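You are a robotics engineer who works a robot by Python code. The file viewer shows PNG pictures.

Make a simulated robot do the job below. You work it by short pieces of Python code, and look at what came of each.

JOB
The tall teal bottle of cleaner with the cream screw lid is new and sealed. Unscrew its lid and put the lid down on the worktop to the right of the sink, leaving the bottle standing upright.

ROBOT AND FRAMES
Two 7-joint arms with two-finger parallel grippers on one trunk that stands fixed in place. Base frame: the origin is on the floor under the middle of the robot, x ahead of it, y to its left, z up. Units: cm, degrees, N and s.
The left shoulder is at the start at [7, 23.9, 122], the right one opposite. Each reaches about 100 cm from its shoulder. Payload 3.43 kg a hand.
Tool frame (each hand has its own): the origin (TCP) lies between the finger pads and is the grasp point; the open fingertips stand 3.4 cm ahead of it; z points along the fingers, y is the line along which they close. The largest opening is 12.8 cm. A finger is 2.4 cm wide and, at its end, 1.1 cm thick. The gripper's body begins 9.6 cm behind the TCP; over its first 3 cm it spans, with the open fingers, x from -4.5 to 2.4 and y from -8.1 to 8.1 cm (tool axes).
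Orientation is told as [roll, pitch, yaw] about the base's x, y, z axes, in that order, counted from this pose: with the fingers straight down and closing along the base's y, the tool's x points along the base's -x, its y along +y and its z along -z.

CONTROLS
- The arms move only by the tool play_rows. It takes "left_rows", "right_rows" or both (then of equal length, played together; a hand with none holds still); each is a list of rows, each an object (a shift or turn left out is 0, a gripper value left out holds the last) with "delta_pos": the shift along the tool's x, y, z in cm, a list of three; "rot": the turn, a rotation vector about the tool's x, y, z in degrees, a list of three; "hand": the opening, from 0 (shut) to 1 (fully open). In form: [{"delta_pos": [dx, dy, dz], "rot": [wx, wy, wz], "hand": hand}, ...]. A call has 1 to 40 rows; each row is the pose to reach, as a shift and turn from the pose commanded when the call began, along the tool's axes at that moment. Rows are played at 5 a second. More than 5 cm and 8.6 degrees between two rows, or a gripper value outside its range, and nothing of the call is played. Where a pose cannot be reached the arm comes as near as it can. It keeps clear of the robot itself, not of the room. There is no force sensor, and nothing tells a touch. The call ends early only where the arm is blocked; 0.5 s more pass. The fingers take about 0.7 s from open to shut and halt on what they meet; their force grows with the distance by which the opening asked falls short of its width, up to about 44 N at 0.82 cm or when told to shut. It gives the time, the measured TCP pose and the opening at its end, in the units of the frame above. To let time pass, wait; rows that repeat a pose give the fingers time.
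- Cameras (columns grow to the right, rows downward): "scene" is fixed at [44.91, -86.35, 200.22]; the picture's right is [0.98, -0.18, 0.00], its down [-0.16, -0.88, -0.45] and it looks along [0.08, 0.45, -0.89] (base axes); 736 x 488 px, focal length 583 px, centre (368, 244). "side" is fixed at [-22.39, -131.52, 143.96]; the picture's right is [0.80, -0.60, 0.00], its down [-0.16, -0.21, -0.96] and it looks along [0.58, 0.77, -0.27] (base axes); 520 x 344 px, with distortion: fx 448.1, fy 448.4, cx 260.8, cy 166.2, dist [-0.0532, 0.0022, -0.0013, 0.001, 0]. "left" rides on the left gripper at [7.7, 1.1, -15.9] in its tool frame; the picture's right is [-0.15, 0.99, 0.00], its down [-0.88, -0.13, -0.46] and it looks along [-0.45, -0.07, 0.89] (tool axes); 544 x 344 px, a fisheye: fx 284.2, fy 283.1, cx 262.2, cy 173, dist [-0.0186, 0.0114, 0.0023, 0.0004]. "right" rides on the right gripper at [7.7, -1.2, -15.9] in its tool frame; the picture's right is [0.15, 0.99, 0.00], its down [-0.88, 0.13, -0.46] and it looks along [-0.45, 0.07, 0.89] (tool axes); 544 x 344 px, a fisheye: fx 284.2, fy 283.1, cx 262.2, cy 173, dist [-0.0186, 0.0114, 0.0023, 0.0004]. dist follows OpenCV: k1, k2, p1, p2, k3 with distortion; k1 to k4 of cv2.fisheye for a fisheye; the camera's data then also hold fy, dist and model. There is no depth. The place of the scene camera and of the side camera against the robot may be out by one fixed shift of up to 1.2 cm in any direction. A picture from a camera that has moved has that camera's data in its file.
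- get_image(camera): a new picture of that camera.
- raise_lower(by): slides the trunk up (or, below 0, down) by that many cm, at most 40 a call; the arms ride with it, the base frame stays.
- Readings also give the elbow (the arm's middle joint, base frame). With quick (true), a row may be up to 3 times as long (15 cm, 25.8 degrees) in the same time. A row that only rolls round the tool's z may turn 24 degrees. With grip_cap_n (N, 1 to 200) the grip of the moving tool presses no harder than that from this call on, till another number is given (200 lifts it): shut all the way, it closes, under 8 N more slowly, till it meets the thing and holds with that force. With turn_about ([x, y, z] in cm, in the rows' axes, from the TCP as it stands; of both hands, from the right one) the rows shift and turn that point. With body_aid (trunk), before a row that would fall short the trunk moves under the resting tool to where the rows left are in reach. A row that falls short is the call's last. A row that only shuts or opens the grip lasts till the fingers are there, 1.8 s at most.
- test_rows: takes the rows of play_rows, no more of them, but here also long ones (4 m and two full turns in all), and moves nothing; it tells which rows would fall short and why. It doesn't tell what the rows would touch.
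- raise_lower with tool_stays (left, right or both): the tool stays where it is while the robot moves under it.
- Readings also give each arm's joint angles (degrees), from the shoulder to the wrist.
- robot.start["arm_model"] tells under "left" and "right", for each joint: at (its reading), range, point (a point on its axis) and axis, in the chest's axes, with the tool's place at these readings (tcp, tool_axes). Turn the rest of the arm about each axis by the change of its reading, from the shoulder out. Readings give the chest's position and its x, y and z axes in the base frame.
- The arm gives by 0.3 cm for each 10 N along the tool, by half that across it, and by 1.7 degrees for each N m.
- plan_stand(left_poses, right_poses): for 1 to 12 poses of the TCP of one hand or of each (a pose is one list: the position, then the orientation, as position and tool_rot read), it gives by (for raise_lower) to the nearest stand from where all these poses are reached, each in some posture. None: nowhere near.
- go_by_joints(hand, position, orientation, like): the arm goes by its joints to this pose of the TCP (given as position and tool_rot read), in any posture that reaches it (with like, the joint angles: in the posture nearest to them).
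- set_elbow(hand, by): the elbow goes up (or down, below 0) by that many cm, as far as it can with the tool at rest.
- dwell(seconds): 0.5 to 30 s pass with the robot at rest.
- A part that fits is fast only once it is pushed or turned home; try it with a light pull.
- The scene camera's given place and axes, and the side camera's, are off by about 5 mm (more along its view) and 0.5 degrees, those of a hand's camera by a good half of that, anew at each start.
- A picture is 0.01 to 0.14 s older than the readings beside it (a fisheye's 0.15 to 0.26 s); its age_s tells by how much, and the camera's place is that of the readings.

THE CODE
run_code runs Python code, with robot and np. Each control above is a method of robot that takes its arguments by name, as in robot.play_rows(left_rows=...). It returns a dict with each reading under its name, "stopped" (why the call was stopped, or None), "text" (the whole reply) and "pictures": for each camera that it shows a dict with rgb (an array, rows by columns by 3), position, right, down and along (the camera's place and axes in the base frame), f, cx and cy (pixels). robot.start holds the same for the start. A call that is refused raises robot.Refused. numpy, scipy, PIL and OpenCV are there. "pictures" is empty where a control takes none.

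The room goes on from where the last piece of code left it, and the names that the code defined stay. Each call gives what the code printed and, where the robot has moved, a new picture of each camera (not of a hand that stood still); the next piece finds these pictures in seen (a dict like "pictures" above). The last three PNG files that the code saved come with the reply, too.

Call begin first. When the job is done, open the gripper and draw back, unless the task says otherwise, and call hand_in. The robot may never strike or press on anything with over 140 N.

Request:
begin()

```text
The code runs in /workdir/runs/start0.
time_s: 0.0
left_position: [51.74, -7.34, 131.97]
left_tool_rot: [0.0, 0.1, 0.0]
left_width: 12.81
left_joint angles: [119.9, 4.2, -78.2, 78.2, -62.3, 107.9, -98.4]
left_elbow: [43.9, 24.0, 144.27]
right_position: [30.15, -42.61, 137.49]
right_tool_rot: [0.0, 0.1, 0.0]
right_width: 12.83
right_joint angles: [14.3, 124.3, 27.4, 111.5, -39.7, 110.2, -144.6]
right_elbow: [3.6, -58.31, 147.14]
trunk travel left (down, up): [-70.0, 24.0]
chest position: [0.24, -0.16, 121.91]
chest axes: [[1.0, -0.0004, -0.0028], [0.0004, 1.0, 0.0019], [0.0028, -0.0019, 1.0]]
at 0 s; pictures: scene, right, left, side
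```

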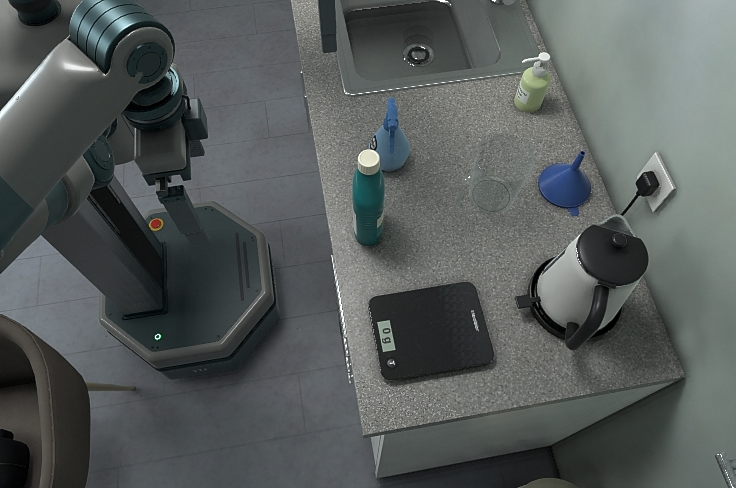

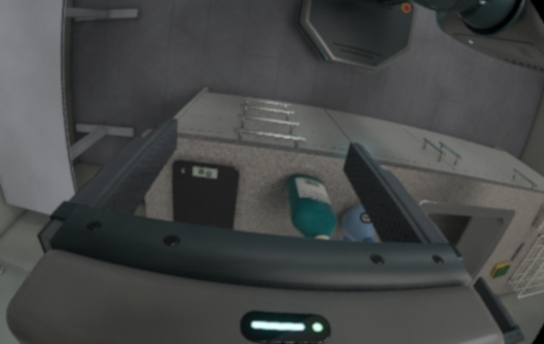

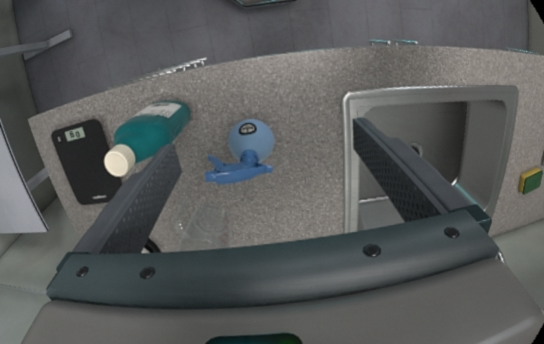

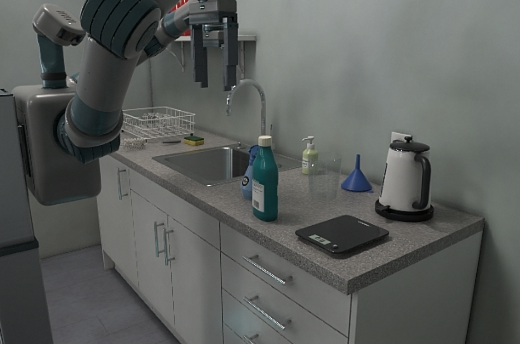

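```python
import cv2, json
from PIL import Image
S=robot.start
print(S.keys())
print(S['text'])
print(S['arm_model'])
for k,p in S['pictures'].items():
    print(k,{a:b for a,b in p.items() if a!='rgb'})
def save(p,name,box=None,sc=2):
    im=Image.fromarray(p['rgb'])
    if box: im=im.crop(box)
    im=im.resize((int(im.width*sc),int(im.height*sc)),Image.BICUBIC)
    im.save(name)
P=S['pictures']
save(P['scene'],'a.png',(300,60,560,300),4)
save(P['side'],'b.png',(200,110,400,260),5)
save(P['left'],'c.png',(40,60,320,240),4)
```

```text
dict_keys(['stopped', 'text', 'time_s', 'left_position', 'left_tool_rot', 'left_width', 'left_joint angles', 'left_elbow', 'right_position', 'right_tool_rot', 'right_width', 'right_joint angles', 'right_elbow', 'trunk travel left (down, up)', 'chest position', 'chest axes', 'pictures', 'arm_model'])
time_s: 0.0
left_position: [51.74, -7.34, 131.97]
left_tool_rot: [0.0, 0.1, 0.0]
left_width: 12.81
left_joint angles: [119.9, 4.2, -78.2, 78.2, -62.3, 107.9, -98.4]
left_elbow: [43.9, 24.0, 144.27]
right_position: [30.15, -42.61, 137.49]
right_tool_rot: [0.0, 0.1, 0.0]
right_width: 12.83
right_joint angles: [14.3, 124.3, 27.4, 111.5, -39.7, 110.2, -144.6]
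right_elbow: [3.6, -58.31, 147.14]
trunk travel left (down, up): [-70.0, 24.0]
chest position: [0.24, -0.16, 121.91]
chest axes: [[1.0, -0.0004, -0.0028], [0.0004, 1.0, 0.0019], [0.0028, -0.0019, 1.0]]
{'left': {'at': [119.9, 4.18, -78.24, 78.17, -62.35, 107.92, -98.36], 'range': [[-66.0, 170.0], [-23.0, 147.0], [-147.0, 147.0], [2.0, 144.0], [-164.0, 164.0], [-115.0, 115.0], [-172.0, 172.0]], 'point': [[6.66, 16.56, 0.02], [6.66, 24.17, 0.01], [17.75, 25.12, 6.43], [43.51, 24.15, 22.1], [47.77, 14.91, 26.91], [50.92, -6.61, 34.05], [50.95, -6.63, 28.55]], 'axis': [[0.0, -1.0, 0.0019], [-0.5009, 0.0016, 0.8655], [-0.8632, -0.0738, -0.4994], [0.5032, -0.2048, -0.8396], [-0.1375, 0.9402, -0.3118], [0.9892, 0.1462, 0.0045], [-0.0051, 0.0037, 1.0]], 'slides': [False, False, False, False, False, False, False], 'tcp': [51.04, -6.69, 10.45], 'tool_axes': [[-1.0, -0.0008, -0.005], [-0.0008, 1.0, -0.0037], [0.0051, -0.0037, -1.0]]}, 'right': {'at': [14.26, 124.26, 27.36, 111.53, -39.73, 110.18, -144.59], 'range': [[-66.0, 170.0], [-23.0, 147.0], [-147.0, 147.0], [2.0, 144.0], [-164.0, 164.0], [-115.0, 115.0], [-172.0, 172.0]], 'point': [[6.66, -16.1, 0.08], [6.66, -23.71, 0.1], [4.86, -34.32, 7.13], [3.15, -58.23, 25.44], [11.87, -54.56, 31.54], [29.35, -42.09, 39.48], [29.37, -42.11, 33.98]], 'axis': [[0.0, -1.0, 0.0019], [-0.9685, -0.0005, -0.249], [-0.1402, -0.8255, 0.5467], [-0.6279, 0.501, 0.5956], [0.7636, 0.5446, 0.3469], [-0.5791, 0.8152, -0.0051], [0.0047, -0.0029, -1.0]], 'slides': [False, False, False, False, False, False, False], 'tcp': [29.46, -42.16, 15.88], 'tool_axes': [[-1.0, 0.0004, -0.0047], [0.0004, 1.0, -0.0029], [0.0047, -0.0029, -1.0]]}}
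scene {'position': array([ 44.91, -86.35, 200.22]), 'right': array([ 0.9845, -0.1752,  0.    ]), 'down': array([-0.1562, -0.8779, -0.4526]), 'along': array([ 0.0793,  0.4456, -0.8917]), 'f': 582.8, 'cx': 368.0, 'cy': 244.0, 'age_s': 0.119}
right {'position': array([ 22.56, -43.91, 153.22]), 'right': array([-1.449e-01,  9.894e-01,  4.000e-04]), 'down': array([0.8811, 0.1289, 0.455 ]), 'along': array([ 0.4502,  0.0663, -0.8905]), 'f': 284.2, 'cx': 262.2, 'cy': 173.0, 'fy': 283.1, 'dist': array([-0.0186,  0.0114,  0.0023,  0.0004]), 'model': 'fisheye', 'age_s': 0.209}
left {'position': array([ 44.22,  -6.13, 147.89]), 'right': array([1.463e-01, 9.893e-01, 9.000e-04]), 'down': array([ 0.8809, -0.1307,  0.4548]), 'along': array([ 0.4501, -0.0657, -0.8906]), 'f': 284.2, 'cx': 262.2, 'cy': 173.0, 'fy': 283.1, 'dist': array([-0.0186,  0.0114,  0.0023,  0.0004]), 'model': 'fisheye', 'age_s': 0.174}
side {'position': array([ -22.39, -131.52,  143.96]), 'right': array([ 0.8006, -0.5992,  0.    ]), 'down': array([-0.1609, -0.215 , -0.9633]), 'along': array([ 0.5772,  0.7712, -0.2685]), 'f': 448.1, 'cx': 260.8, 'cy': 166.2, 'fy': 448.4, 'dist': array([-0.0532,  0.0022, -0.0013,  0.001 ,  0.    ]), 'model': 'radial', 'age_s': 0.124}
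at 0 s; pictures: a.png, b.png, c.png
```

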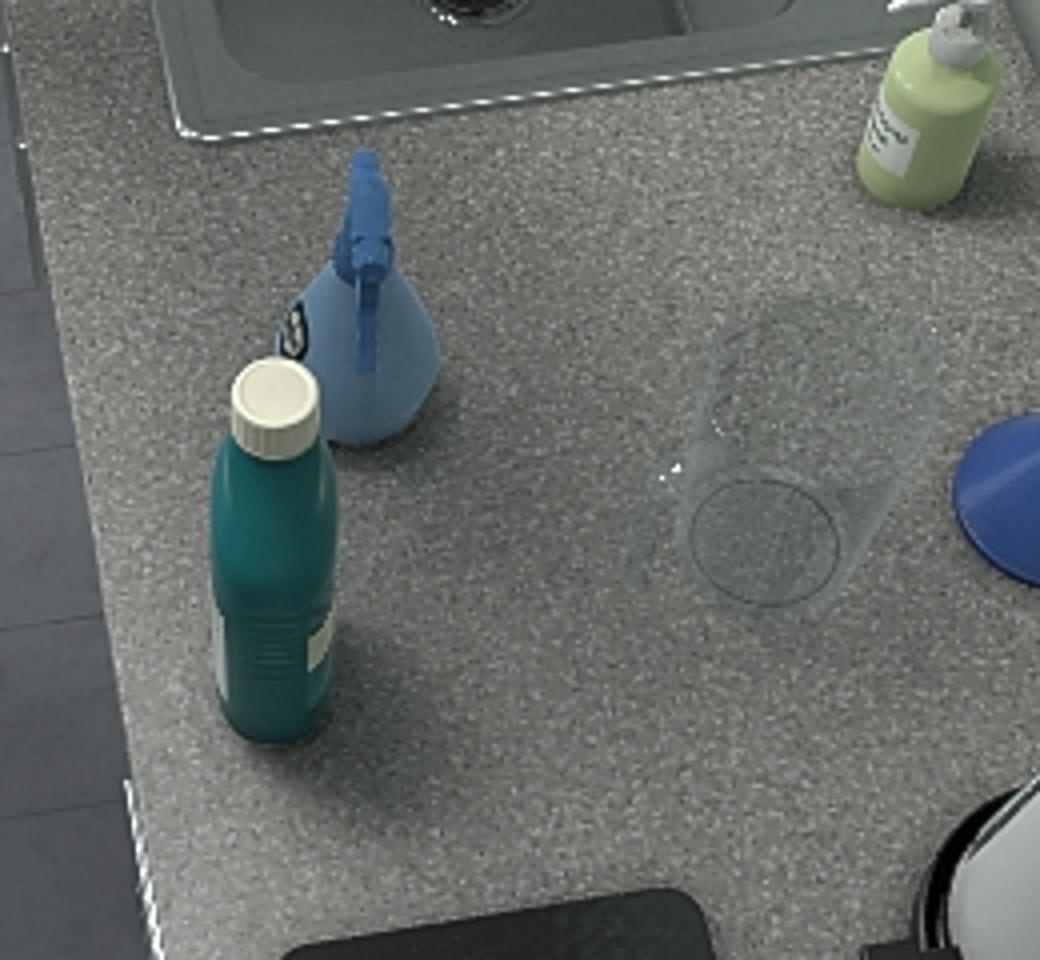

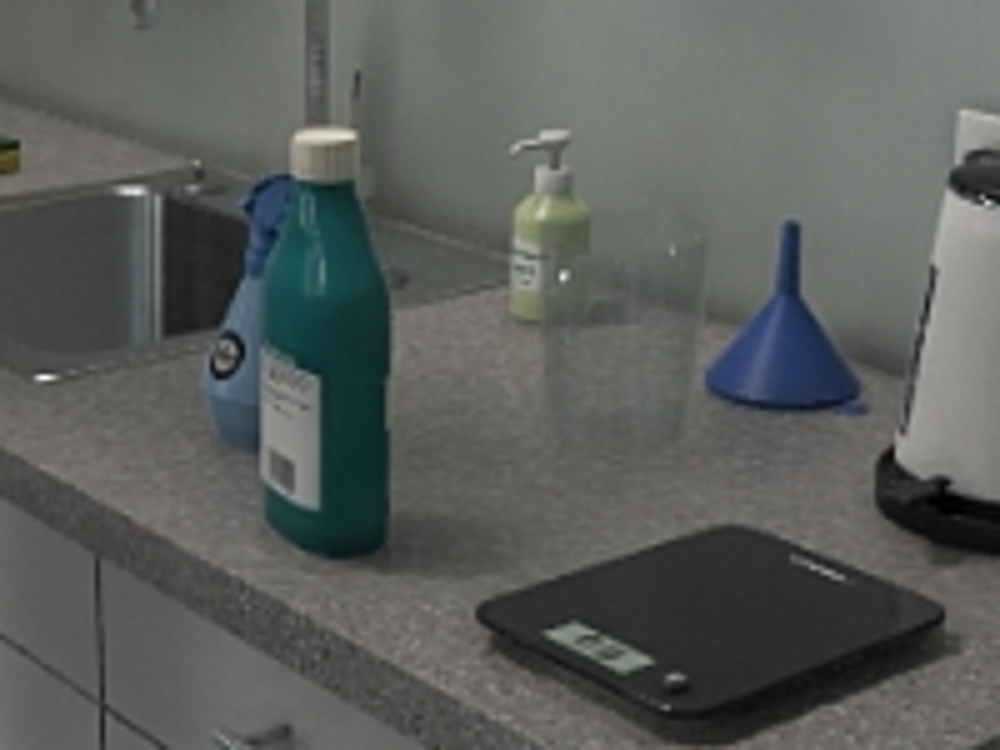

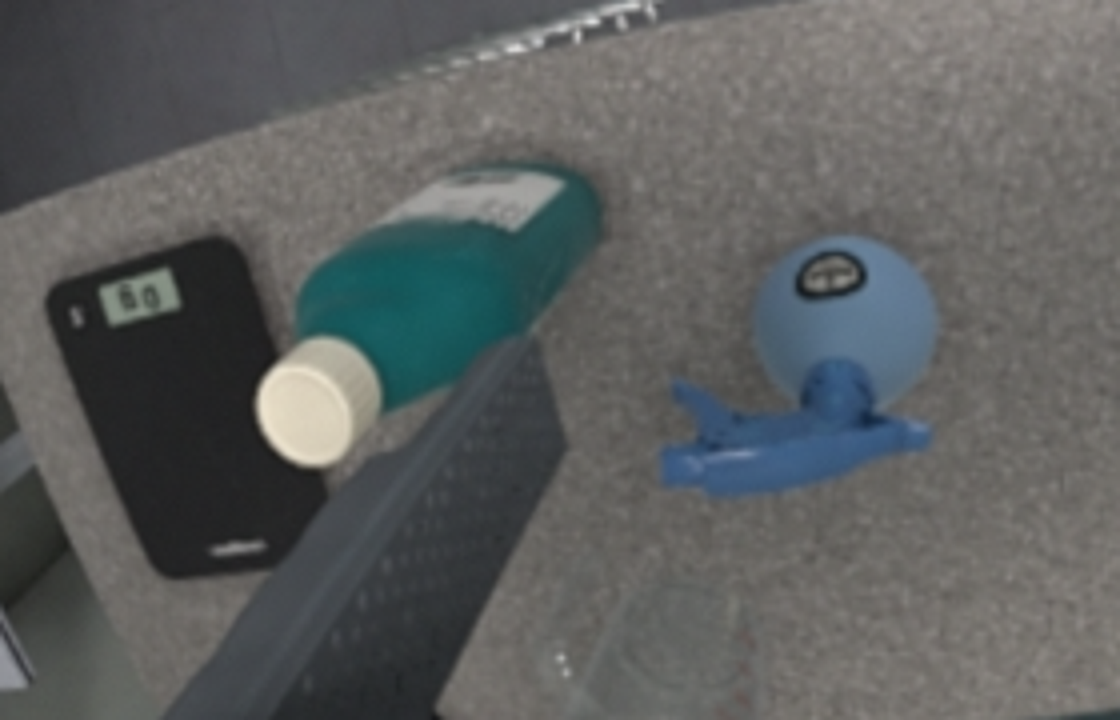

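```python
from scipy.spatial.transform import Rotation as Rot
def Kof(p): return np.array([[p['f'],0,p['cx']],[0,p.get('fy',p['f']),p['cy']],[0,0,1.]])
def ray(p,u,v):
    K=Kof(p); pt=np.array([[[u,v]]],float)
    if p.get('model')=='fisheye': xy=cv2.fisheye.undistortPoints(pt,K,np.array(p['dist'],float))[0,0]
    elif 'dist' in p: xy=cv2.undistortPoints(pt,K,np.array(p['dist'],float))[0,0]
    else: xy=np.array([(u-p['cx'])/p['f'],(v-p['cy'])/p['f']])
    d=xy[0]*p['right']+xy[1]*p['down']+p['along']
    return np.array(p['position']),d/np.linalg.norm(d)
def proj(p,X):
    X=np.atleast_2d(X)-p['position']
    c=np.stack([X@p['right'],X@p['down'],X@p['along']],1)
    K=Kof(p)
    if p.get('model')=='fisheye':
        r=np.hypot(c[:,0],c[:,1]); th=np.arctan2(r,c[:,2]); k=p['dist']
        td=th*(1+k[0]*th**2+k[1]*th**4+k[2]*th**6+k[3]*th**8)
        xy=c[:,:2]*(td/np.maximum(r,1e-9))[:,None]
        return xy*[K[0,0],K[1,1]]+K[:2,2]
    return cv2.projectPoints(c[:,None,:],np.zeros(3),np.zeros(3),K,np.array(p.get('dist',np.zeros(5)),float))[0][:,0]
def tri(*rs):
    A=np.zeros((3,3));b=np.zeros(3)
    for o,d in rs:
        M=np.eye(3)-np.outer(d,d);A+=M;b+=M@o
    X=np.linalg.solve(A,b)
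    return X,[round(float(np.linalg.norm((np.eye(3)-np.outer(d,d))@(X-o))),2) for o,d in rs]
def onz(p,u,v,z):
    o,d=ray(p,u,v); return o+d*(z-o[2])/d[2]
np.set_printoptions(precision=2,suppress=True)
sc=lambda u,v:ray(P['scene'],300+u/4-.5,60+v/4-.5)
sd=lambda u,v:ray(P['side'],200+u/5-.5,110+v/5-.5)
lf=lambda u,v:ray(P['left'],40+u/4-.5,60+v/4-.5)
print('cap top',tri(sc(275,394),sd(326,135),lf(305,414)), tri(sc(275,394),sd(326,135)))
print('sink corner',tri(sc(190,133),sd(45,378)))
print('corner',tri(ray(P['scene'],364,435),ray(P['side'],349,281)))
print('far corner',tri(ray(P['scene'],684,377),ray(P['side'],484,219)))
print('scale btn',tri(ray(P['scene'],391,363),sd(676,681),lf(78,316)))
print('funnel tip',tri(ray(P['scene'],582,153),sd(791,223)))
print('spray',tri(sc(370,258),lf(668,465)),tri(sc(365,158),lf(925,435)))
```

```text
cap top (array([ 55.78, -28.04, 116.62]), [0.45, 0.64, 0.37]) (array([ 55.49, -28.79, 117.2 ]), [0.37, 0.37])
sink corner (array([56.96,  7.8 , 92.49]), [0.47, 0.47])
corner (array([ 47.59, -70.34,  91.62]), [0.75, 0.75])
far corner (array([108.34, -70.54,  91.58]), [0.7, 0.7])
scale btn (array([ 54.89, -58.54,  93.51]), [0.7, 0.79, 0.27])
funnel tip (array([ 99.22, -26.6 , 104.87]), [0.52, 0.52])
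spray (array([ 61.99, -17.11, 111.  ]), [0.1, 0.1]) (array([ 63.85,  -7.73, 107.21]), [0.26, 0.26])
at 0 s; pictures: none, as the robot has not moved
```

```python
R0=np.diag([-1.,1,-1])
def R_of(rpy): return Rot.from_euler('xyz',rpy,degrees=True).as_matrix()@R0
def rpy_of(R): return Rot.from_matrix(R@R0.T).as_euler('xyz',degrees=True)
last=dict(S)
cmd={h:(np.array(S[h+'_position'],float),R_of(S[h+'_tool_rot'])) for h in('left','right')}
def sync(h): cmd[h]=(np.array(last[h+'_position'],float),R_of(last[h+'_tool_rot']))
def upd(r,show=True):
    last.update(r)
    if show:
        print('t',r.get('time_s'),'stopped',r.get('stopped'))
        for h in('left','right'):
            if h+'_position' in r: print(' ',h,r[h+'_position'],r[h+'_tool_rot'],'w',r[h+'_width'],'q',r[h+'_joint angles'],'elb',r[h+'_elbow'])
    return r
def mkrows(h,p,R=None,step=2.5,astep=6,hand=None,n=None):
    p0,Ra=cmd[h]; R=Ra if R is None else R
    d=Ra.T@(np.array(p,float)-p0); rv=Rot.from_matrix(Ra.T@R).as_rotvec(degrees=True)
    if n is None: n=int(max(1,np.ceil(np.linalg.norm(d)/step),np.ceil(np.linalg.norm(rv)/astep)))
    rows=[]
    for i in range(1,n+1):
        r={'delta_pos':(d*i/n).tolist(),'rot':(rv*i/n).tolist()}
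        if hand is not None: r['hand']=hand
        rows.append(r)
    return rows,R
def move(h,p,R=None,step=2.5,astep=6,hand=None,n=None,show=True,**kw):
    rows,R=mkrows(h,p,R,step,astep,hand,n)
    r=robot.play_rows(**{h+'_rows':rows},**kw); upd(r,show)
    cmd[h]=(np.array(p,float),R)
    if r['stopped']: print(r['text']); sync(h)
    return r
def test(h,p,R=None,**kw):
    rows,R=mkrows(h,p,R,**kw)
    print(robot.test_rows(**{h+'_rows':rows})['text'])
def Rside(az,tilt):
    # fingers point to azimuth az (deg from +x), tilted down by tilt; camera up
    a,t=np.radians([az,tilt])
    z=np.array([np.cos(a)*np.cos(t),np.sin(a)*np.cos(t),-np.sin(t)])
    x=np.array([np.cos(a)*np.sin(t),np.sin(a)*np.sin(t),np.cos(t)])
    return np.stack([x,np.cross(z,x),z],1)
for az in (90,75):
  for t in (0,15,30):
    R=Rside(az,t)
    print(az,t,rpy_of(R),robot.plan_stand(right_poses=[[55.6,-28.2,103,*rpy_of(R)],[55.6,-43,105,*rpy_of(R)]])['text'])
test('left',[63,-28,132],R_of([0,0,0]))
test('right',[50,-48,115],Rside(90,15))
```

```text
solution.py:74: UserWarning: Gimbal lock detected. Setting third angle to zero since it is not possible to uniquely determine all angles.
90 0 [90. 90.  0.] by: -10.0
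90 15 [  0.  75. -90.] by: -10.0
90 30 [  0.  60. -90.] by: 0.0
75 0 [105.  90.   0.] by: 0.0
75 15 [   0.   75. -105.] by: 0.0
75 30 [   0.   60. -105.] by: 0.0
left hand would fall short: row 7, 8, 9, 10 (row 7: joint 2 at its end (1 is at the shoulder); short by 2.2 cm and 0.0 degrees; no clear posture reaches the last pose from here; it does with the tool turned by [-21.0, -21.0, 0.0] degrees about the base axes; with body_aid the robot looks for a place from which the rows are in reach)
every row is in reach
at 0 s; pictures: scene, side
```

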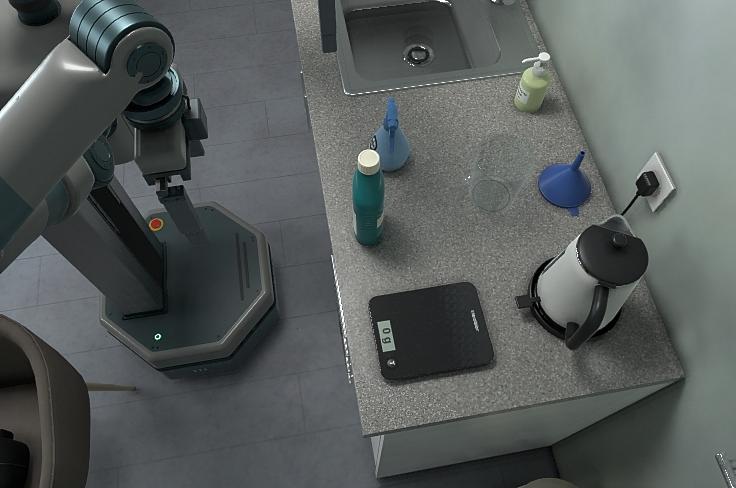

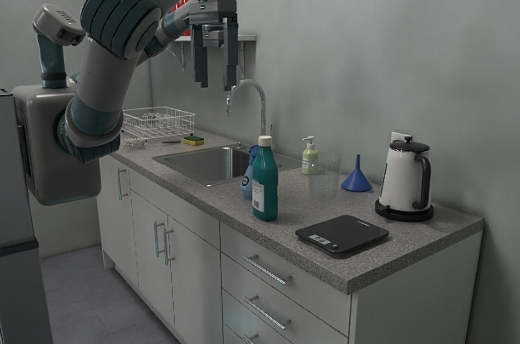

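```python
for az in (0,-20,-45):
  for t in (0,15,30):
    R=Rside(az,t)
    print(az,t,robot.plan_stand(left_poses=[[55.6,-28.2,103,*rpy_of(R)]],right_poses=[[55.6,-28.2,115.5,0,0,0],[55.6,-28.2,115.5,0,0,90],[55.6,-28.2,115.5,0,0,-90]])['text'])
print('A',robot.plan_stand(right_poses=[[55.6,-28.2,103,*rpy_of(Rside(90,20))]],left_poses=[[55.6,-28.2,115.5,0,0,0],[55.6,-28.2,122,0,0,-90]])['text'])
test('left',[44,8,130]); test('right',[62,-28,133],R_of([0,0,0]))
move('left',[44,8,130],R_of([0,0,0]))
move('right',[62,-28,133],R_of([0,0,0]))
p=robot.get_image(camera='right')['pictures']['right']; R1=p
save(p,'a.png',None,2.5)
```

```text
0 0 by: 0.0
0 15 by: 0.0
0 30 by: 0.0
-20 0 by: 0.0
-20 15 by: 0.0
-20 30 by: 0.0
-45 0 by: 0.0
-45 15 by: 0.0
-45 30 by: 0.0
A by: 20.0
every row is in reach
every row is in reach
t 2.8 stopped None
  left [43.83, 8.25, 130.27] [0.1, 0.2, 0.0] w 12.81 q [125.2, 27.3, -81.8, 107.6, -52.1, 101.8, -93.3] elb [39.15, 40.72, 145.06]
  right [30.15, -42.62, 137.49] [0.1, 0.1, 0.0] w 12.83 q [14.2, 124.2, 27.3, 111.3, -39.8, 110.4, -144.7] elb [3.92, -58.7, 147.17]
t 6.4 stopped None
  left [43.79, 8.31, 130.25] [0.0, 0.2, 0.0] w 12.81 q [125.3, 27.4, -81.8, 108.1, -51.9, 101.7, -93.0] elb [38.96, 40.83, 145.08]
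  right [62.09, -27.96, 133.12] [0.0, 0.1, 0.0] w 12.83 q [-44.1, 146.3, 65.1, 75.1, -55.1, 102.6, -143.0] elb [34.08, -45.0, 147.68]
at 6 s; pictures: scene, right, left, side, a.png
```

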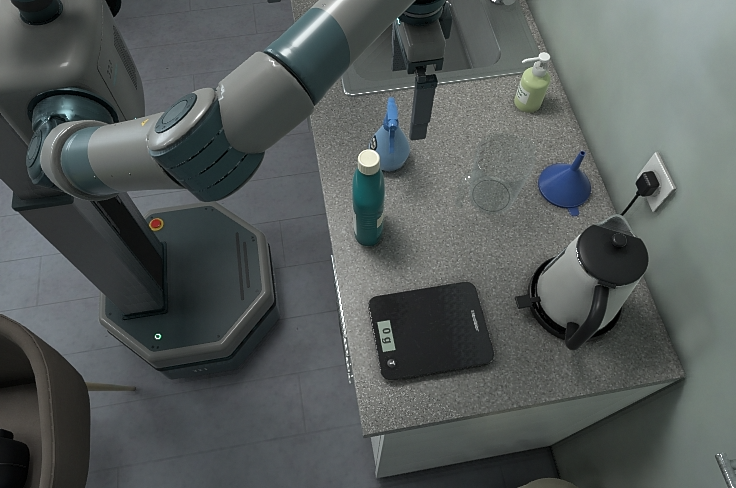

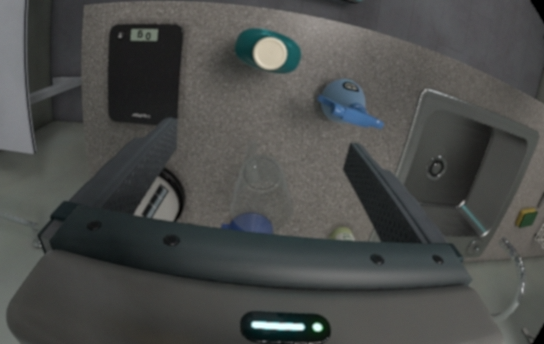

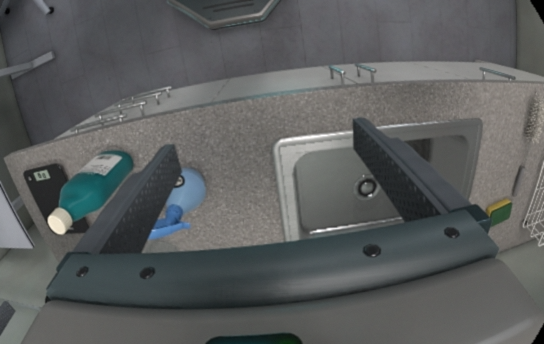

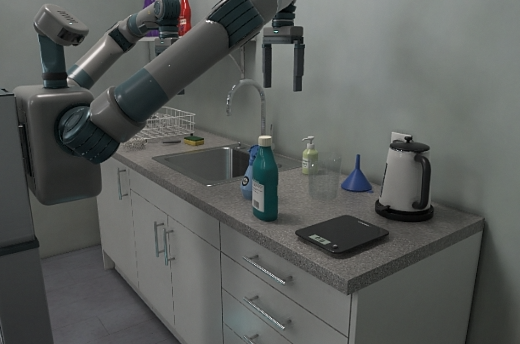

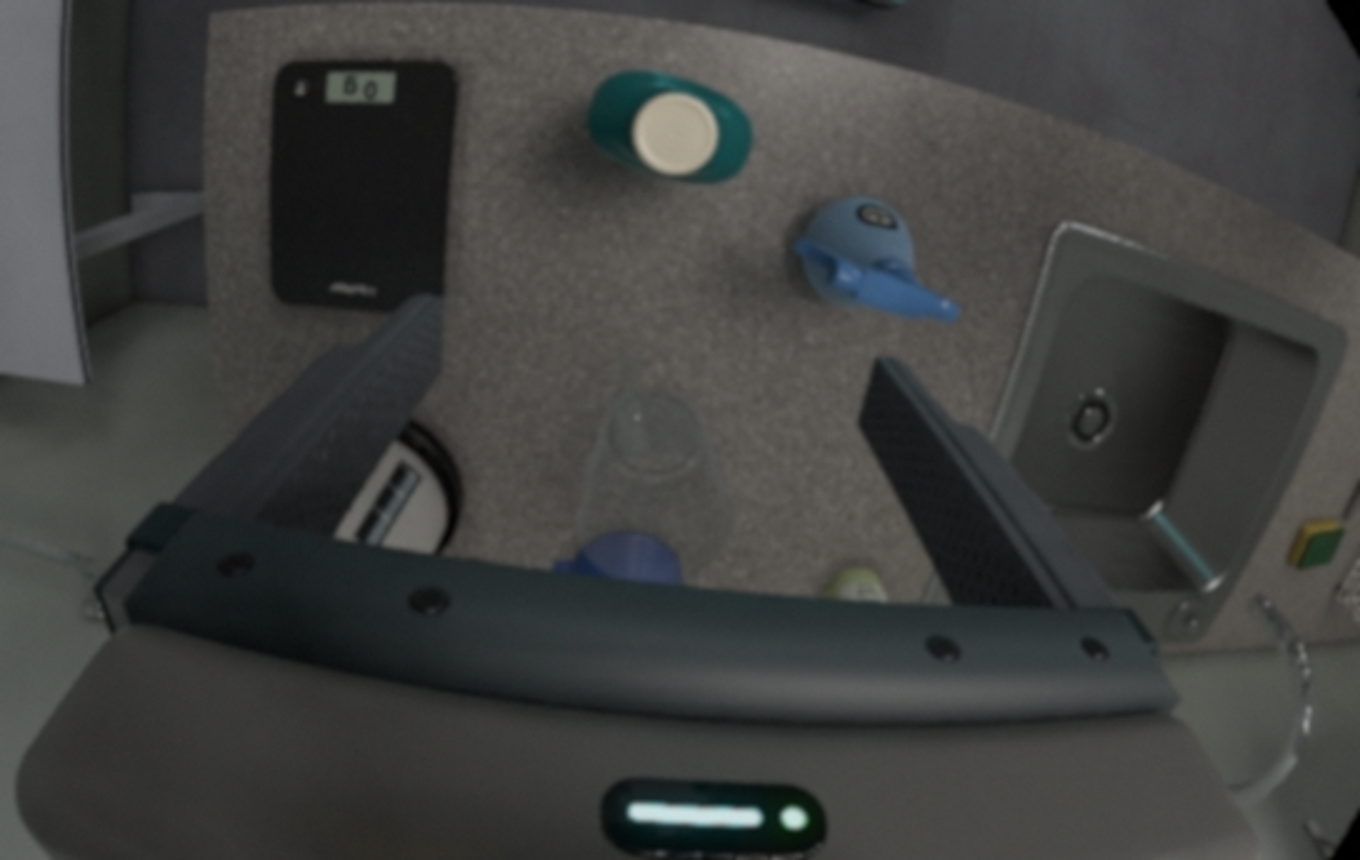

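```python
L1=seen['left']
def ortho(p,z,x0,x1,y0,y1,s=40,name='a.png',grid=1):
    xs=np.arange(x1,x0,-1/s); ys=np.arange(y1,y0,-1/s)
    X,Y=np.meshgrid(xs,ys,indexing='ij')
    uv=proj(p,np.stack([X.ravel(),Y.ravel(),np.full(X.size,z)],1)).astype(np.float32).reshape(*X.shape,2)
    im=cv2.remap(p['rgb'],uv[...,0],uv[...,1],cv2.INTER_CUBIC).copy()
    for x in np.arange(np.ceil(x0),x1,1):
        if x%grid==0:
            r=int((x1-x)*s); cv2.line(im,(0,r),(12,r),(255,255,0),1); cv2.putText(im,'%d'%x,(14,r+4),0,.4,(255,255,0))
    for y in np.arange(np.ceil(y0),y1,1):
        if y%grid==0:
            c=int((y1-y)*s); cv2.line(im,(c,0),(c,12),(255,255,0),1); cv2.putText(im,'%d'%y,(c-12,24),0,.4,(255,255,0))
    Image.fromarray(im).save(name); return im
ortho(R1,107,46,70,-38,-4,30,'a.png',2)
def capblob(p,box):
    im=p['rgb'][box[1]:box[3],box[0]:box[2]].astype(int)
    m=(im[...,0]>140)&(im[...,1]>130)
    v,u=np.nonzero(m); return u.mean()+box[0],v.mean()+box[1],np.sqrt(m.sum()/np.pi)
u,v,r=capblob(R1,(245,28,295,78)); print(u,v,r)
print(onz(R1,u,v,116.7), r/284*np.linalg.norm(onz(R1,u,v,116.7)-R1['position']))
print(tri(ray(R1,u,v),sc(275,394),sd(326,135),lf(305,414)),tri(ray(R1,u,v),lf(305,414)))
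save(L1,'b.png',(20,120,220,260),5)
```

```text
269.7946084724005 52.95378690629012 15.746853696442757
[ 55.63 -28.18 116.7 ] 1.7857453427977514
(array([ 55.73, -28.1 , 116.64]), [0.13, 0.41, 0.64, 0.42]) (array([ 55.78, -28.1 , 115.96]), [0.13, 0.13])
at 6 s; pictures: a.png, b.png
```

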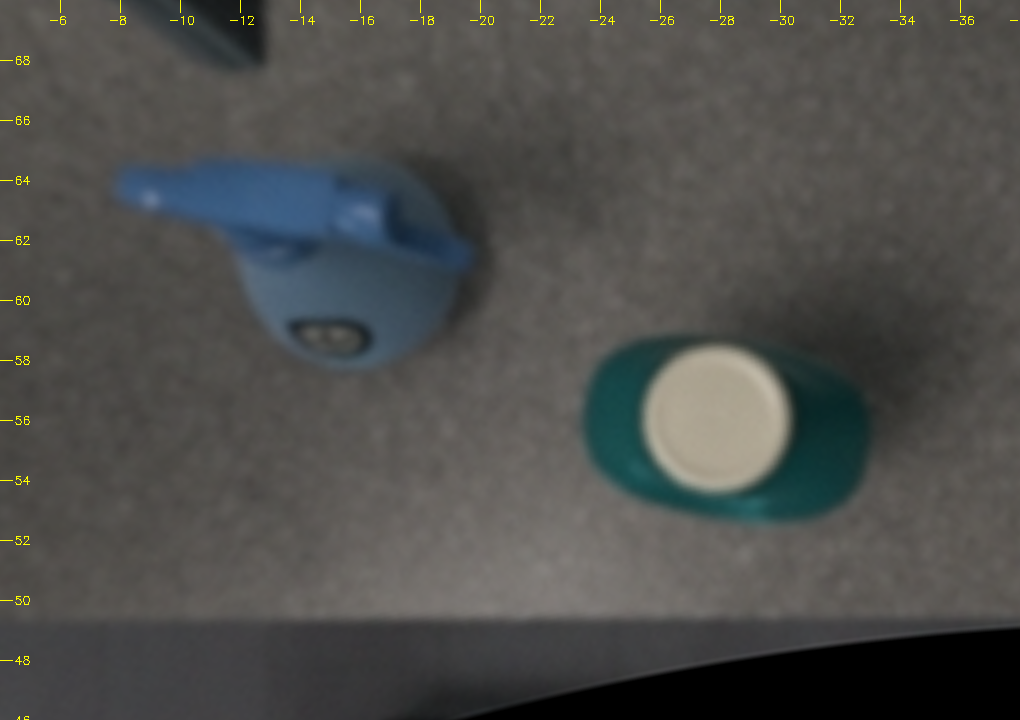

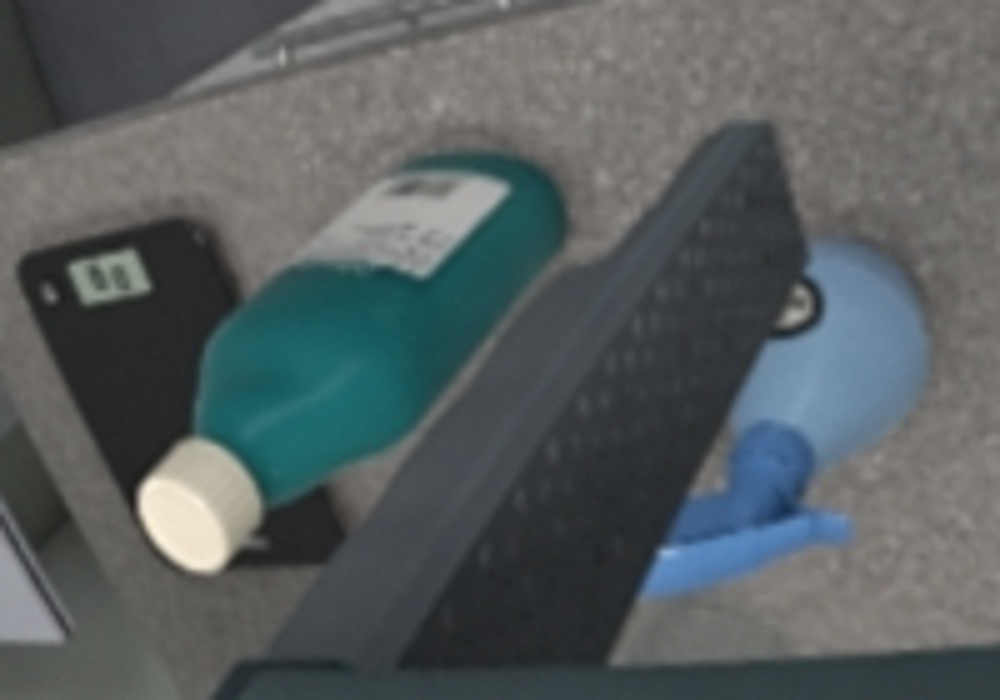

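```python
B=np.array([55.7,-28.15]); AZ=-12
for tilt in (0,10,20):
    RL=Rside(AZ,tilt)
    g=np.array([*B,102.])
    pre=g-10*RL[:,2]+[0,0,3]
    print(tilt,pre)
    test('left',pre,RL)
    test('left',g,RL)
```

```text
0 [ 45.92 -26.07 105.  ]
left hand would fall short: row 27, 28, 29 (row 27: joint 2, 6 at its end (1 is at the shoulder); short by 0.8 cm and 3.0 degrees; another posture of the arm reaches the last pose; with body_aid the robot looks for a place from which the rows are in reach)
every row is in reach
10 [ 46.07 -26.1  106.74]
left hand would fall short: row 29 (row 29: joint 2, 6 at its end (1 is at the shoulder); short by 1.4 cm and 6.0 degrees; the last pose is in reach with the trunk moved by 5.0 cm; with body_aid the robot looks for a place from which the rows are in reach)
every row is in reach
20 [ 46.51 -26.2  108.42]
every row is in reach
every row is in reach
at 6 s; pictures: scene, side
```

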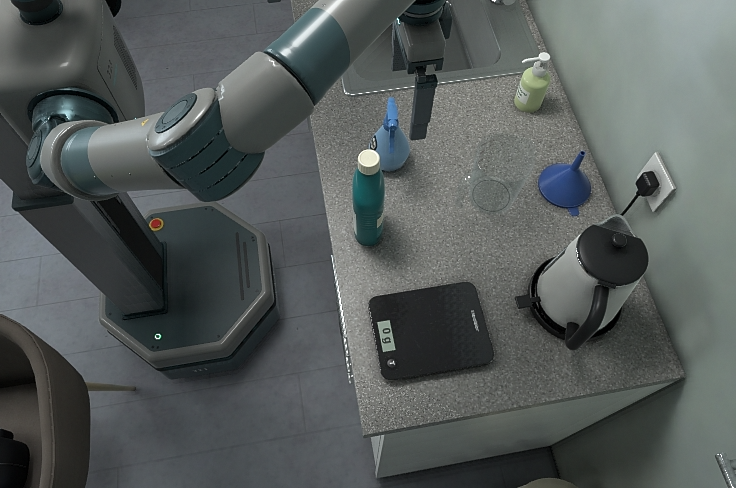

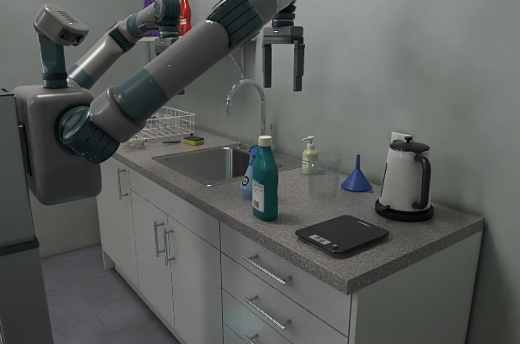

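```python
RL=Rside(AZ,15)
test('left',[44,-8,108],RL)
move('left',[44,-8,108],RL)
test('left',[46,-26.1,105],RL)
```

```text
left hand would fall short: row 16, 17, 18, 19, 20, 21, 22, 23, 24, 25, 26, 27, 28, 29 (row 16: joint 4 at its end (1 is at the shoulder); short by 1.0 cm and 6.0 degrees; another posture of the arm reaches the last pose; with body_aid the robot looks for a place from which the rows are in reach)
t 10.9 stopped None
  left [43.93, -0.13, 119.01] [-40.8, 32.0, 62.5] w 12.81 q [115.8, 39.7, -92.0, 144.2, -109.7, 50.8, 15.6] elb [38.68, 48.81, 137.13]
  right [62.12, -27.92, 133.16] [0.0, 0.0, 0.0] w 12.83 q [-44.2, 146.3, 65.1, 75.1, -55.3, 102.5, -143.0] elb [34.17, -45.1, 147.98]
left hand would fall short: row 1, 2, 3, 4, 5, 6, 7, 8 (row 1: joint 4 at its end (1 is at the shoulder); short by 2.1 cm and 0.0 degrees; the last pose is in reach with the trunk moved by -30.0 cm; with body_aid the robot looks for a place from which the rows are in reach)
at 11 s; pictures: scene, left, side
```

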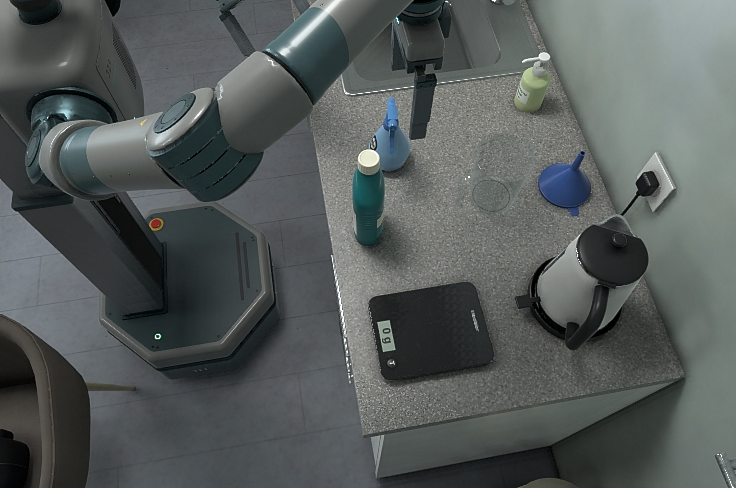

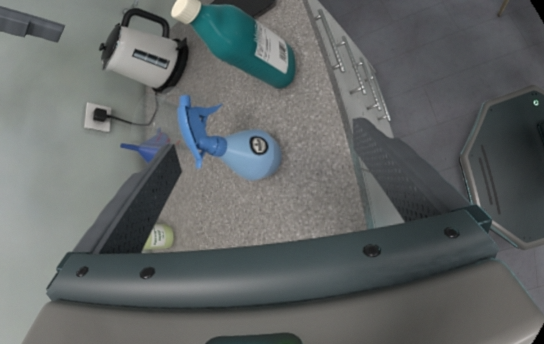

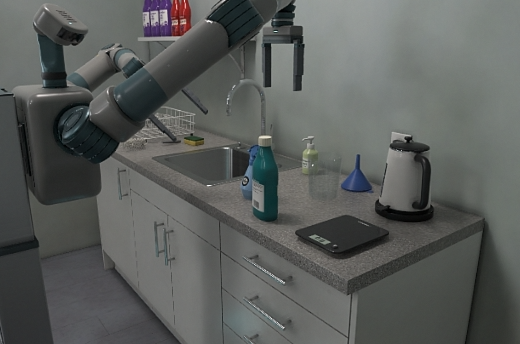

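```python
sync('left')
from scipy.optimize import least_squares
AM=S['arm_model']
def fk(h,q,chest=None,full=False):
    m=AM[h]; R=np.eye(3); t=np.zeros(3); pts=[]
    for i in range(7):
        a=np.array(m['axis'][i]);a/=np.linalg.norm(a); p=np.array(m['point'][i])
        pts.append(R@p+t)
        Ri=Rot.from_rotvec(a*np.radians(q[i]-m['at'][i])).as_matrix()
        t=t+R@(p-Ri@p); R=R@Ri
    c=np.array(last['chest position'] if chest is None else chest); A=np.array(last['chest axes']).T
    pos=A@(R@np.array(m['tcp'])+t)+c; RR=A@R@np.array(m['tool_axes']).T
    if full: return pos,RR,np.array([A@p+c for p in pts])
    return pos,RR
for h in('left','right'):
    p_,R_=fk(h,last[h+'_joint angles']); print(p_,rpy_of(R_),last[h+'_position'])
def ik(h,p,R,q0,chest=None):
    rg=np.array(AM[h]['range'])
    def f(q):
        a,b=fk(h,q,chest); 
        return np.r_[a-p,Rot.from_matrix(b@R.T).as_rotvec()*30,0.002*(q-q0)]
    s=least_squares(f,np.clip(q0,rg[:,0]+1,rg[:,1]-1),bounds=(rg[:,0],rg[:,1]))
    return s.x,np.linalg.norm(s.fun[:6])
def sols(h,p,R,n=30,chest=None):
    rg=np.array(AM[h]['range']); out=[]; rs=np.random.RandomState(0)
    for i in range(n):
        q,e=ik(h,np.array(p),R,rs.uniform(rg[:,0],rg[:,1]),chest)
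        if e<.1: out.append((min((q-rg[:,0]).min(),(rg[:,1]-q).min()),q,fk(h,q,chest,True)[2][3]))
    out.sort(key=lambda a:-a[0])
    for m,q,e in out[:6]: print('  margin %.0f'%m,q.round(0),'elb',e.round(0))
    return out
print(last['chest position'])
for tilt in (0,15,30):
    RL=Rside(AZ,tilt); print(tilt,'grasp'); sols('left',[*B,102],RL,16)
    print(tilt,'pre'); sols('left',[46,-26.1,104],RL,16)
```

```text
[ 43.67   0.03 119.1 ] [-41.04  31.95  62.31] [43.93, -0.13, 119.01]
[ 61.77 -27.78 133.43] [-0.21 -0.19 -0.11] [62.12, -27.92, 133.16]
[0.48, -0.08, 122.07]
0 grasp
  margin 7 [ 44. -16. -83.  94. 136.  87.  71.] elb [35.  9. 93.]
  margin 7 [  63.  -16. -100.   94.  -26. -101.  -90.] elb [ 43.   9. 103.]
  margin 7 [ 40. -16. -79.  94. 132.  83.  67.] elb [33.  9. 91.]
  margin 4 [  28.  -19.  -70.   94.  -56.  -72. -121.] elb [27.  7. 88.]
  margin 1 [  22.  -22.  -64.   94.  -61.  -66. -126.] elb [23.  5. 87.]
  margin 1 [  82.  -22. -116.   94.   -3. -106.  -67.] elb [ 45.   5. 115.]
0 pre
  margin 6 [ 33. -17. -85. 107. 125.  93.  59.] elb [29.  8. 89.]
  margin 6 [ 32. -17. -84. 107. 125.  92.  58.] elb [29.  8. 88.]
  margin 5 [  28.  -18.  -81.  107.  -58.  -88. -125.] elb [26.  8. 87.]
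  margin 1 [ 10. -22. -70. 107. 113.  69.  45.] elb [15.  5. 84.]
  margin 0 [   7.  -23.  -69.  107.  -69.  -66. -136.] elb [13.  5. 84.]
  margin 0 [  7. -23. -68. 107. 111.  66.  44.] elb [13.  5. 84.]
15 grasp
  margin 6 [  70.  -17.  -97.   97.   -4. -103.  -88.] elb [ 45.   8. 108.]
  margin 5 [ 47. -18. -78.  97. 153.  95.  65.] elb [37.  8. 96.]
  margin 4 [  83.  -19. -107.   97.   10. -102.  -73.] elb [ 46.   7. 116.]
  margin 1 [ 34. -22. -68.  97. 141.  86.  51.] elb [30.  5. 91.]
  margin 0 [  31.  -23.  -65.   97.  -41.  -84. -132.] elb [28.  5. 90.]
  margin 0 [  31.  -23.  -65.   97.  -41.  -84. -132.] elb [28.  5. 90.]
15 pre
  margin 2 [ 36. -21. -80. 110. 140. 104.  53.] elb [30.  6. 91.]
  margin 0 [  26.  -23.  -75.  110.  -47.  -96. -135.] elb [25.  4. 88.]
  margin 0 [  53.  -19.  -90.  110.  -23. -115. -108.] elb [39.  7. 99.]
  margin 0 [  53.  -19.  -90.  110.  -23. -115. -108.] elb [39.  7. 99.]
  margin 0 [  26.  -23.  -75.  110.  -47.  -96. -135.] elb [25.  4. 88.]
  margin 0 [  26.  -23.  -75.  110.  -47.  -96. -135.] elb [25.  4. 88.]
30 grasp
  margin 5 [ 82. -18. -97.  96.  23. -99. -81.] elb [ 47.   8. 116.]
  margin 2 [  97.  -21. -108.   96.   37.  -90.  -66.] elb [ 46.   6. 126.]
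  margin 0 [ 47. -22. -69.  96. 164. 102.  57.] elb [36.  5. 97.]
  margin 0 [ 47. -22. -69.  96. 164. 102.  57.] elb [36.  5. 97.]
  margin 0 [  44.  -23.  -67.   96.  -19. -101. -127.] elb [35.  5. 96.]
  margin 0 [  44.  -23.  -67.   96.  -19. -101. -127.] elb [35.  5. 96.]
30 pre
at 11 s; pictures: none, as the robot has not moved
```

```python
RL=Rside(AZ,10)
qg,e=ik('left',np.array([*B,102]),RL,np.array([60,-17,-93,96,-15,-101,-95.])); print(qg,e,fk('left',qg,full=True)[2][3])
qp,e=ik('left',np.array([47,-26.3,103.5]),RL,qg); print(qp,e,fk('left',qp,full=True)[2][3])
ps=np.array([44,-18,112.]); Rs=Rside(-30,15)
qs,e=ik('left',ps,Rs,qp+[20,10,-10,0,0,0,0]); print(qs,e,fk('left',qs,full=True)[2][3])
q0=np.array(last['left_joint angles'])
for s in np.linspace(0,1,11):
    a,b,pts=fk('left',q0+(qs-q0)*s,full=True); print('%.1f'%s,a.round(0),'z',b[:,2].round(1),'elb',pts[3].round(0),'wr',pts[5].round(0))
```

```text
[  62.46  -16.24  -93.47   96.36  -17.02 -100.81  -95.52] 1.8338147103054303e-05 [ 42.7    8.96 103.28]
[  60.28  -18.7   -96.5   108.04  -20.25 -115.    -98.41] 0.0002193691974514598 [ 41.28   7.26 102.13]
[  74.71   -5.84  -88.66  136.65    2.39 -113.65  -97.95] 0.00047390454918691104 [ 47.94  16.47 110.96]
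0.0 [ 44.   0. 119.] z [ 0.4 -0.7 -0.6] elb [ 39.  49. 137.] wr [ 34.  16. 134.]
0.1 [ 36.  -6. 118.] z [ 0.  -0.8 -0.6] elb [ 41.  46. 136.] wr [ 35.  13. 132.]
0.2 [ 29. -10. 120.] z [-0.3 -0.9 -0.4] elb [ 44.  43. 134.] wr [ 35.  11. 130.]
0.3 [ 25. -13. 125.] z [-0.4 -0.9 -0.1] elb [ 46.  40. 131.] wr [ 35.   8. 128.]
0.4 [ 24. -15. 130.] z [-0.4 -0.9  0.2] elb [ 48.  37. 129.] wr [ 34.   6. 126.]
0.5 [ 27. -17. 134.] z [-0.2 -0.9  0.4] elb [ 49.  33. 126.] wr [ 33.   4. 124.]
0.6 [ 32. -19. 134.] z [ 0.  -0.9  0.5] elb [ 50.  30. 123.] wr [ 32.   1. 123.]
0.7 [ 38. -20. 132.] z [ 0.3 -0.8  0.5] elb [ 50.  27. 120.] wr [ 30.  -1. 121.]
0.8 [ 42. -21. 126.] z [ 0.6 -0.8  0.3] elb [ 50.  23. 117.] wr [ 29.  -3. 120.]
0.9 [ 44. -20. 119.] z [ 0.8 -0.7  0. ] elb [ 49.  20. 114.] wr [ 26.  -5. 119.]
1.0 [ 44. -18. 112.] z [ 0.8 -0.5 -0.3] elb [ 48.  16. 111.] wr [ 24.  -7. 118.]
at 11 s; pictures: none, as the robot has not moved
```

```python
RL=Rside(AZ,5)
qg,e=ik('left',np.array([*B,102]),RL,np.array([42,-17,-82,96,-42,-88,-112.])); print(qg,e,fk('left',qg,full=True)[2][3])
qp,e=ik('left',np.array([47,-26.3,103]),RL,qg); print(qp,e,fk('left',qp,full=True)[2][3])
ps=np.array([44,-22,107.]); Rs=Rside(-25,5)
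qs,e=ik('left',ps,Rs,qp); print(qs,e,fk('left',qs,full=True)[2][3])
for s in np.linspace(0,1,11):
    a,b,pts=fk('left',q0+(qs-q0)*s,full=True); print('%.1f'%s,a.round(0),'z',b[:,2].round(1),'elb',pts[3].round(0),'wr',pts[5].round(0))
```

```text
[  43.02  -16.68  -80.08   95.36  -40.23  -88.23 -113.21] 3.312704288301115e-05 [34.89  8.67 93.11]
[  38.53  -17.26  -85.94  106.74  -45.7   -99.07 -118.32] 0.00018594141091098047 [32.18  8.23 90.95]
[  41.77   -9.48  -84.84  125.85  -36.22  -97.7  -125.14] 0.0002783051930314557 [35.12 13.79 91.13]
0.0 [ 44.   0. 119.] z [ 0.4 -0.7 -0.6] elb [ 39.  49. 137.] wr [ 34.  16. 134.]
0.1 [ 37.  -6. 117.] z [ 0.1 -0.8 -0.6] elb [ 42.  46. 134.] wr [ 36.  13. 131.]
0.2 [ 31. -11. 118.] z [-0.2 -0.9 -0.4] elb [ 45.  43. 129.] wr [ 37.  10. 128.]
0.3 [ 27. -14. 121.] z [-0.4 -0.9 -0.1] elb [ 47.  39. 125.] wr [ 37.   7. 124.]
0.4 [ 26. -17. 125.] z [-0.4 -0.9  0.2] elb [ 48.  36. 119.] wr [ 36.   4. 121.]
0.5 [ 29. -19. 128.] z [-0.3 -0.8  0.5] elb [ 49.  32. 114.] wr [ 35.   1. 117.]
0.6 [ 33. -20. 130.] z [-0.  -0.8  0.6] elb [ 48.  28. 108.] wr [ 33.  -2. 115.]
0.7 [ 38. -21. 128.] z [ 0.3 -0.7  0.7] elb [ 46.  25. 103.] wr [ 31.  -4. 112.]
0.8 [ 43. -21. 123.] z [ 0.6 -0.6  0.5] elb [43. 21. 99.] wr [ 28.  -7. 110.]
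0.9 [ 45. -22. 115.] z [ 0.8 -0.5  0.3] elb [39. 17. 94.] wr [ 26. -10. 109.]
1.0 [ 44. -22. 107.] z [ 0.9 -0.4 -0.1] elb [35. 14. 91.] wr [ 23. -12. 109.]
at 11 s; pictures: none, as the robot has not moved
```

```python
upd(robot.raise_lower(by=8)); sync('left'); sync('right'); print(last['chest position'])
q0=np.array(last['left_joint angles'])
qg,e=ik('left',np.array([*B,102]),RL,np.array([42,-17,-90,90,-42,-88,-100.])); print(qg,e,fk('left',qg,full=True)[2][3])
qp,e=ik('left',np.array([47,-26.3,103]),RL,qg); print(qp,e,fk('left',qp,full=True)[2][3])
ps=np.array([43,-22,109.]); Rs=Rside(-25,5)
qs,e=ik('left',ps,Rs,qp); print(qs,e,fk('left',qs,full=True)[2][3])
for s in np.linspace(0,1,11):
    a,b,pts=fk('left',q0+(qs-q0)*s,full=True); print('%.1f'%s,a.round(0),'z',b[:,2].round(1),'elb',pts[3].round(0),'wr',pts[5].round(0))
```

```text
t 12.6 stopped None
  left [44.09, -0.13, 126.85] [-40.7, 32.0, 62.5] w 12.81 q [115.9, 39.7, -91.8, 144.1, -109.3, 50.8, 15.4] elb [38.33, 49.02, 144.95]
  right [62.14, -27.83, 141.18] [0.0, 0.0, 0.0] w 12.83 q [-44.3, 146.4, 65.3, 75.0, -55.3, 102.7, -143.0] elb [34.17, -45.19, 155.67]
[0.54, -0.04, 129.84]
[  43.34  -14.4   -88.67   88.58  -40.53  -87.   -100.75] 2.878875156740712e-05 [ 35.14  10.27 100.27]
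[  38.76  -14.03  -93.74  100.29  -45.51  -97.81 -105.92] 0.00018784392013010843 [32.52 10.53 97.89]
[  43.39   -6.35  -94.07  122.51  -38.71  -97.9  -114.21] 0.00029204922793433765 [36.   16.1  98.96]
0.0 [ 44.   0. 127.] z [ 0.4 -0.7 -0.6] elb [ 39.  49. 145.] wr [ 34.  16. 142.]
0.1 [ 38.  -6. 124.] z [ 0.1 -0.8 -0.6] elb [ 42.  46. 141.] wr [ 36.  13. 139.]
0.2 [ 33. -11. 125.] z [-0.2 -0.9 -0.4] elb [ 45.  43. 137.] wr [ 37.  10. 135.]
0.3 [ 29. -14. 127.] z [-0.4 -0.9 -0.2] elb [ 47.  40. 132.] wr [ 38.   7. 131.]
0.4 [ 29. -17. 130.] z [-0.4 -0.9  0.1] elb [ 48.  37. 127.] wr [ 37.   5. 127.]
0.5 [ 31. -19. 132.] z [-0.2 -0.9  0.4] elb [ 48.  33. 122.] wr [ 36.   2. 123.]
0.6 [ 35. -21. 133.] z [ 0.  -0.8  0.6] elb [ 48.  30. 117.] wr [ 34.  -1. 119.]
0.7 [ 39. -22. 130.] z [ 0.3 -0.8  0.6] elb [ 46.  26. 112.] wr [ 32.  -4. 116.]
0.8 [ 43. -22. 125.] z [ 0.6 -0.7  0.5] elb [ 43.  23. 107.] wr [ 29.  -7. 114.]
0.9 [ 44. -23. 117.] z [ 0.8 -0.6  0.2] elb [ 40.  20. 103.] wr [ 25.  -9. 112.]
1.0 [ 43. -22. 109.] z [ 0.9 -0.4 -0.1] elb [36. 16. 99.] wr [ 22. -12. 111.]
at 13 s; pictures: scene, right, left, side
```

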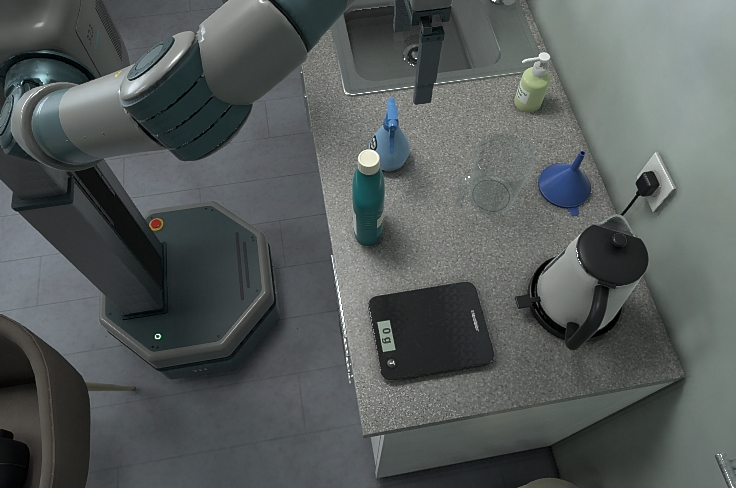

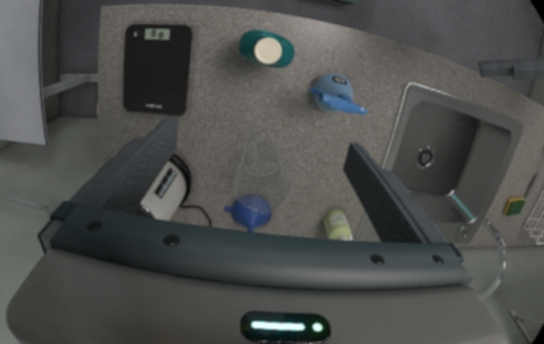

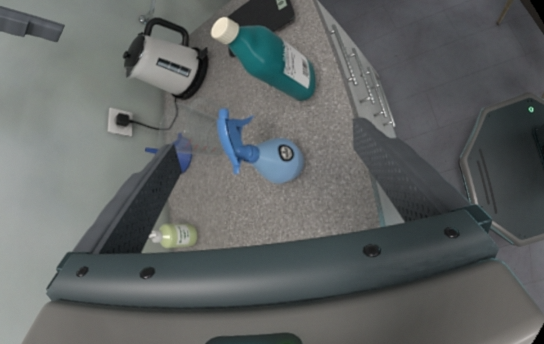

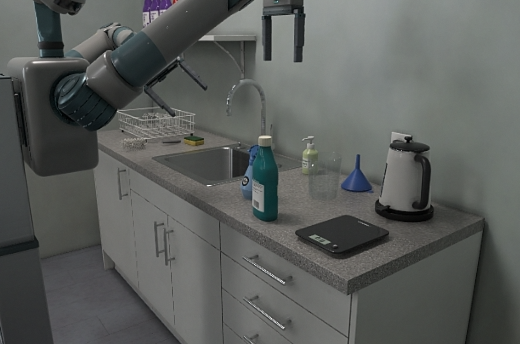

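```python
R2=seen['right']; L2=seen['left']
r=robot.go_by_joints(hand='left',position=ps.tolist(),orientation=rpy_of(Rs).tolist(),like=qs.tolist()); upd(r); print(r['text'][:300])
cmd['left']=(ps,Rs)
L3=robot.get_image(camera='left')['pictures']['left']; save(L3,'a.png',None,2.5)
```

```text
t 20.9 stopped None
  left [42.96, -22.12, 109.03] [-0.1, 85.1, 154.9] w 12.81 q [68.8, -12.2, -112.2, 123.0, 159.6, 114.5, 94.9] elb [44.99, 11.99, 113.86]
  right [62.09, -28.0, 141.22] [0.0, 0.0, 0.0] w 12.83 q [-44.3, 146.4, 65.3, 75.2, -55.3, 102.5, -142.8] elb [33.87, -45.16, 156.09]
time_s: 20.9
left_position: [42.96, -22.12, 109.03]
left_tool_rot: [-0.1, 85.1, 154.9]
left_width: 12.81
left_joint angles: [68.8, -12.2, -112.2, 123.0, 159.6, 114.5, 94.9]
left_elbow: [44.99, 11.99, 113.86]
right_position: [62.09, -28.0, 141.22]
right_tool_rot: [0.0, 0.0, 0.0]
right_width: 12.83
ri
at 21 s; pictures: scene, left, side, a.png
```

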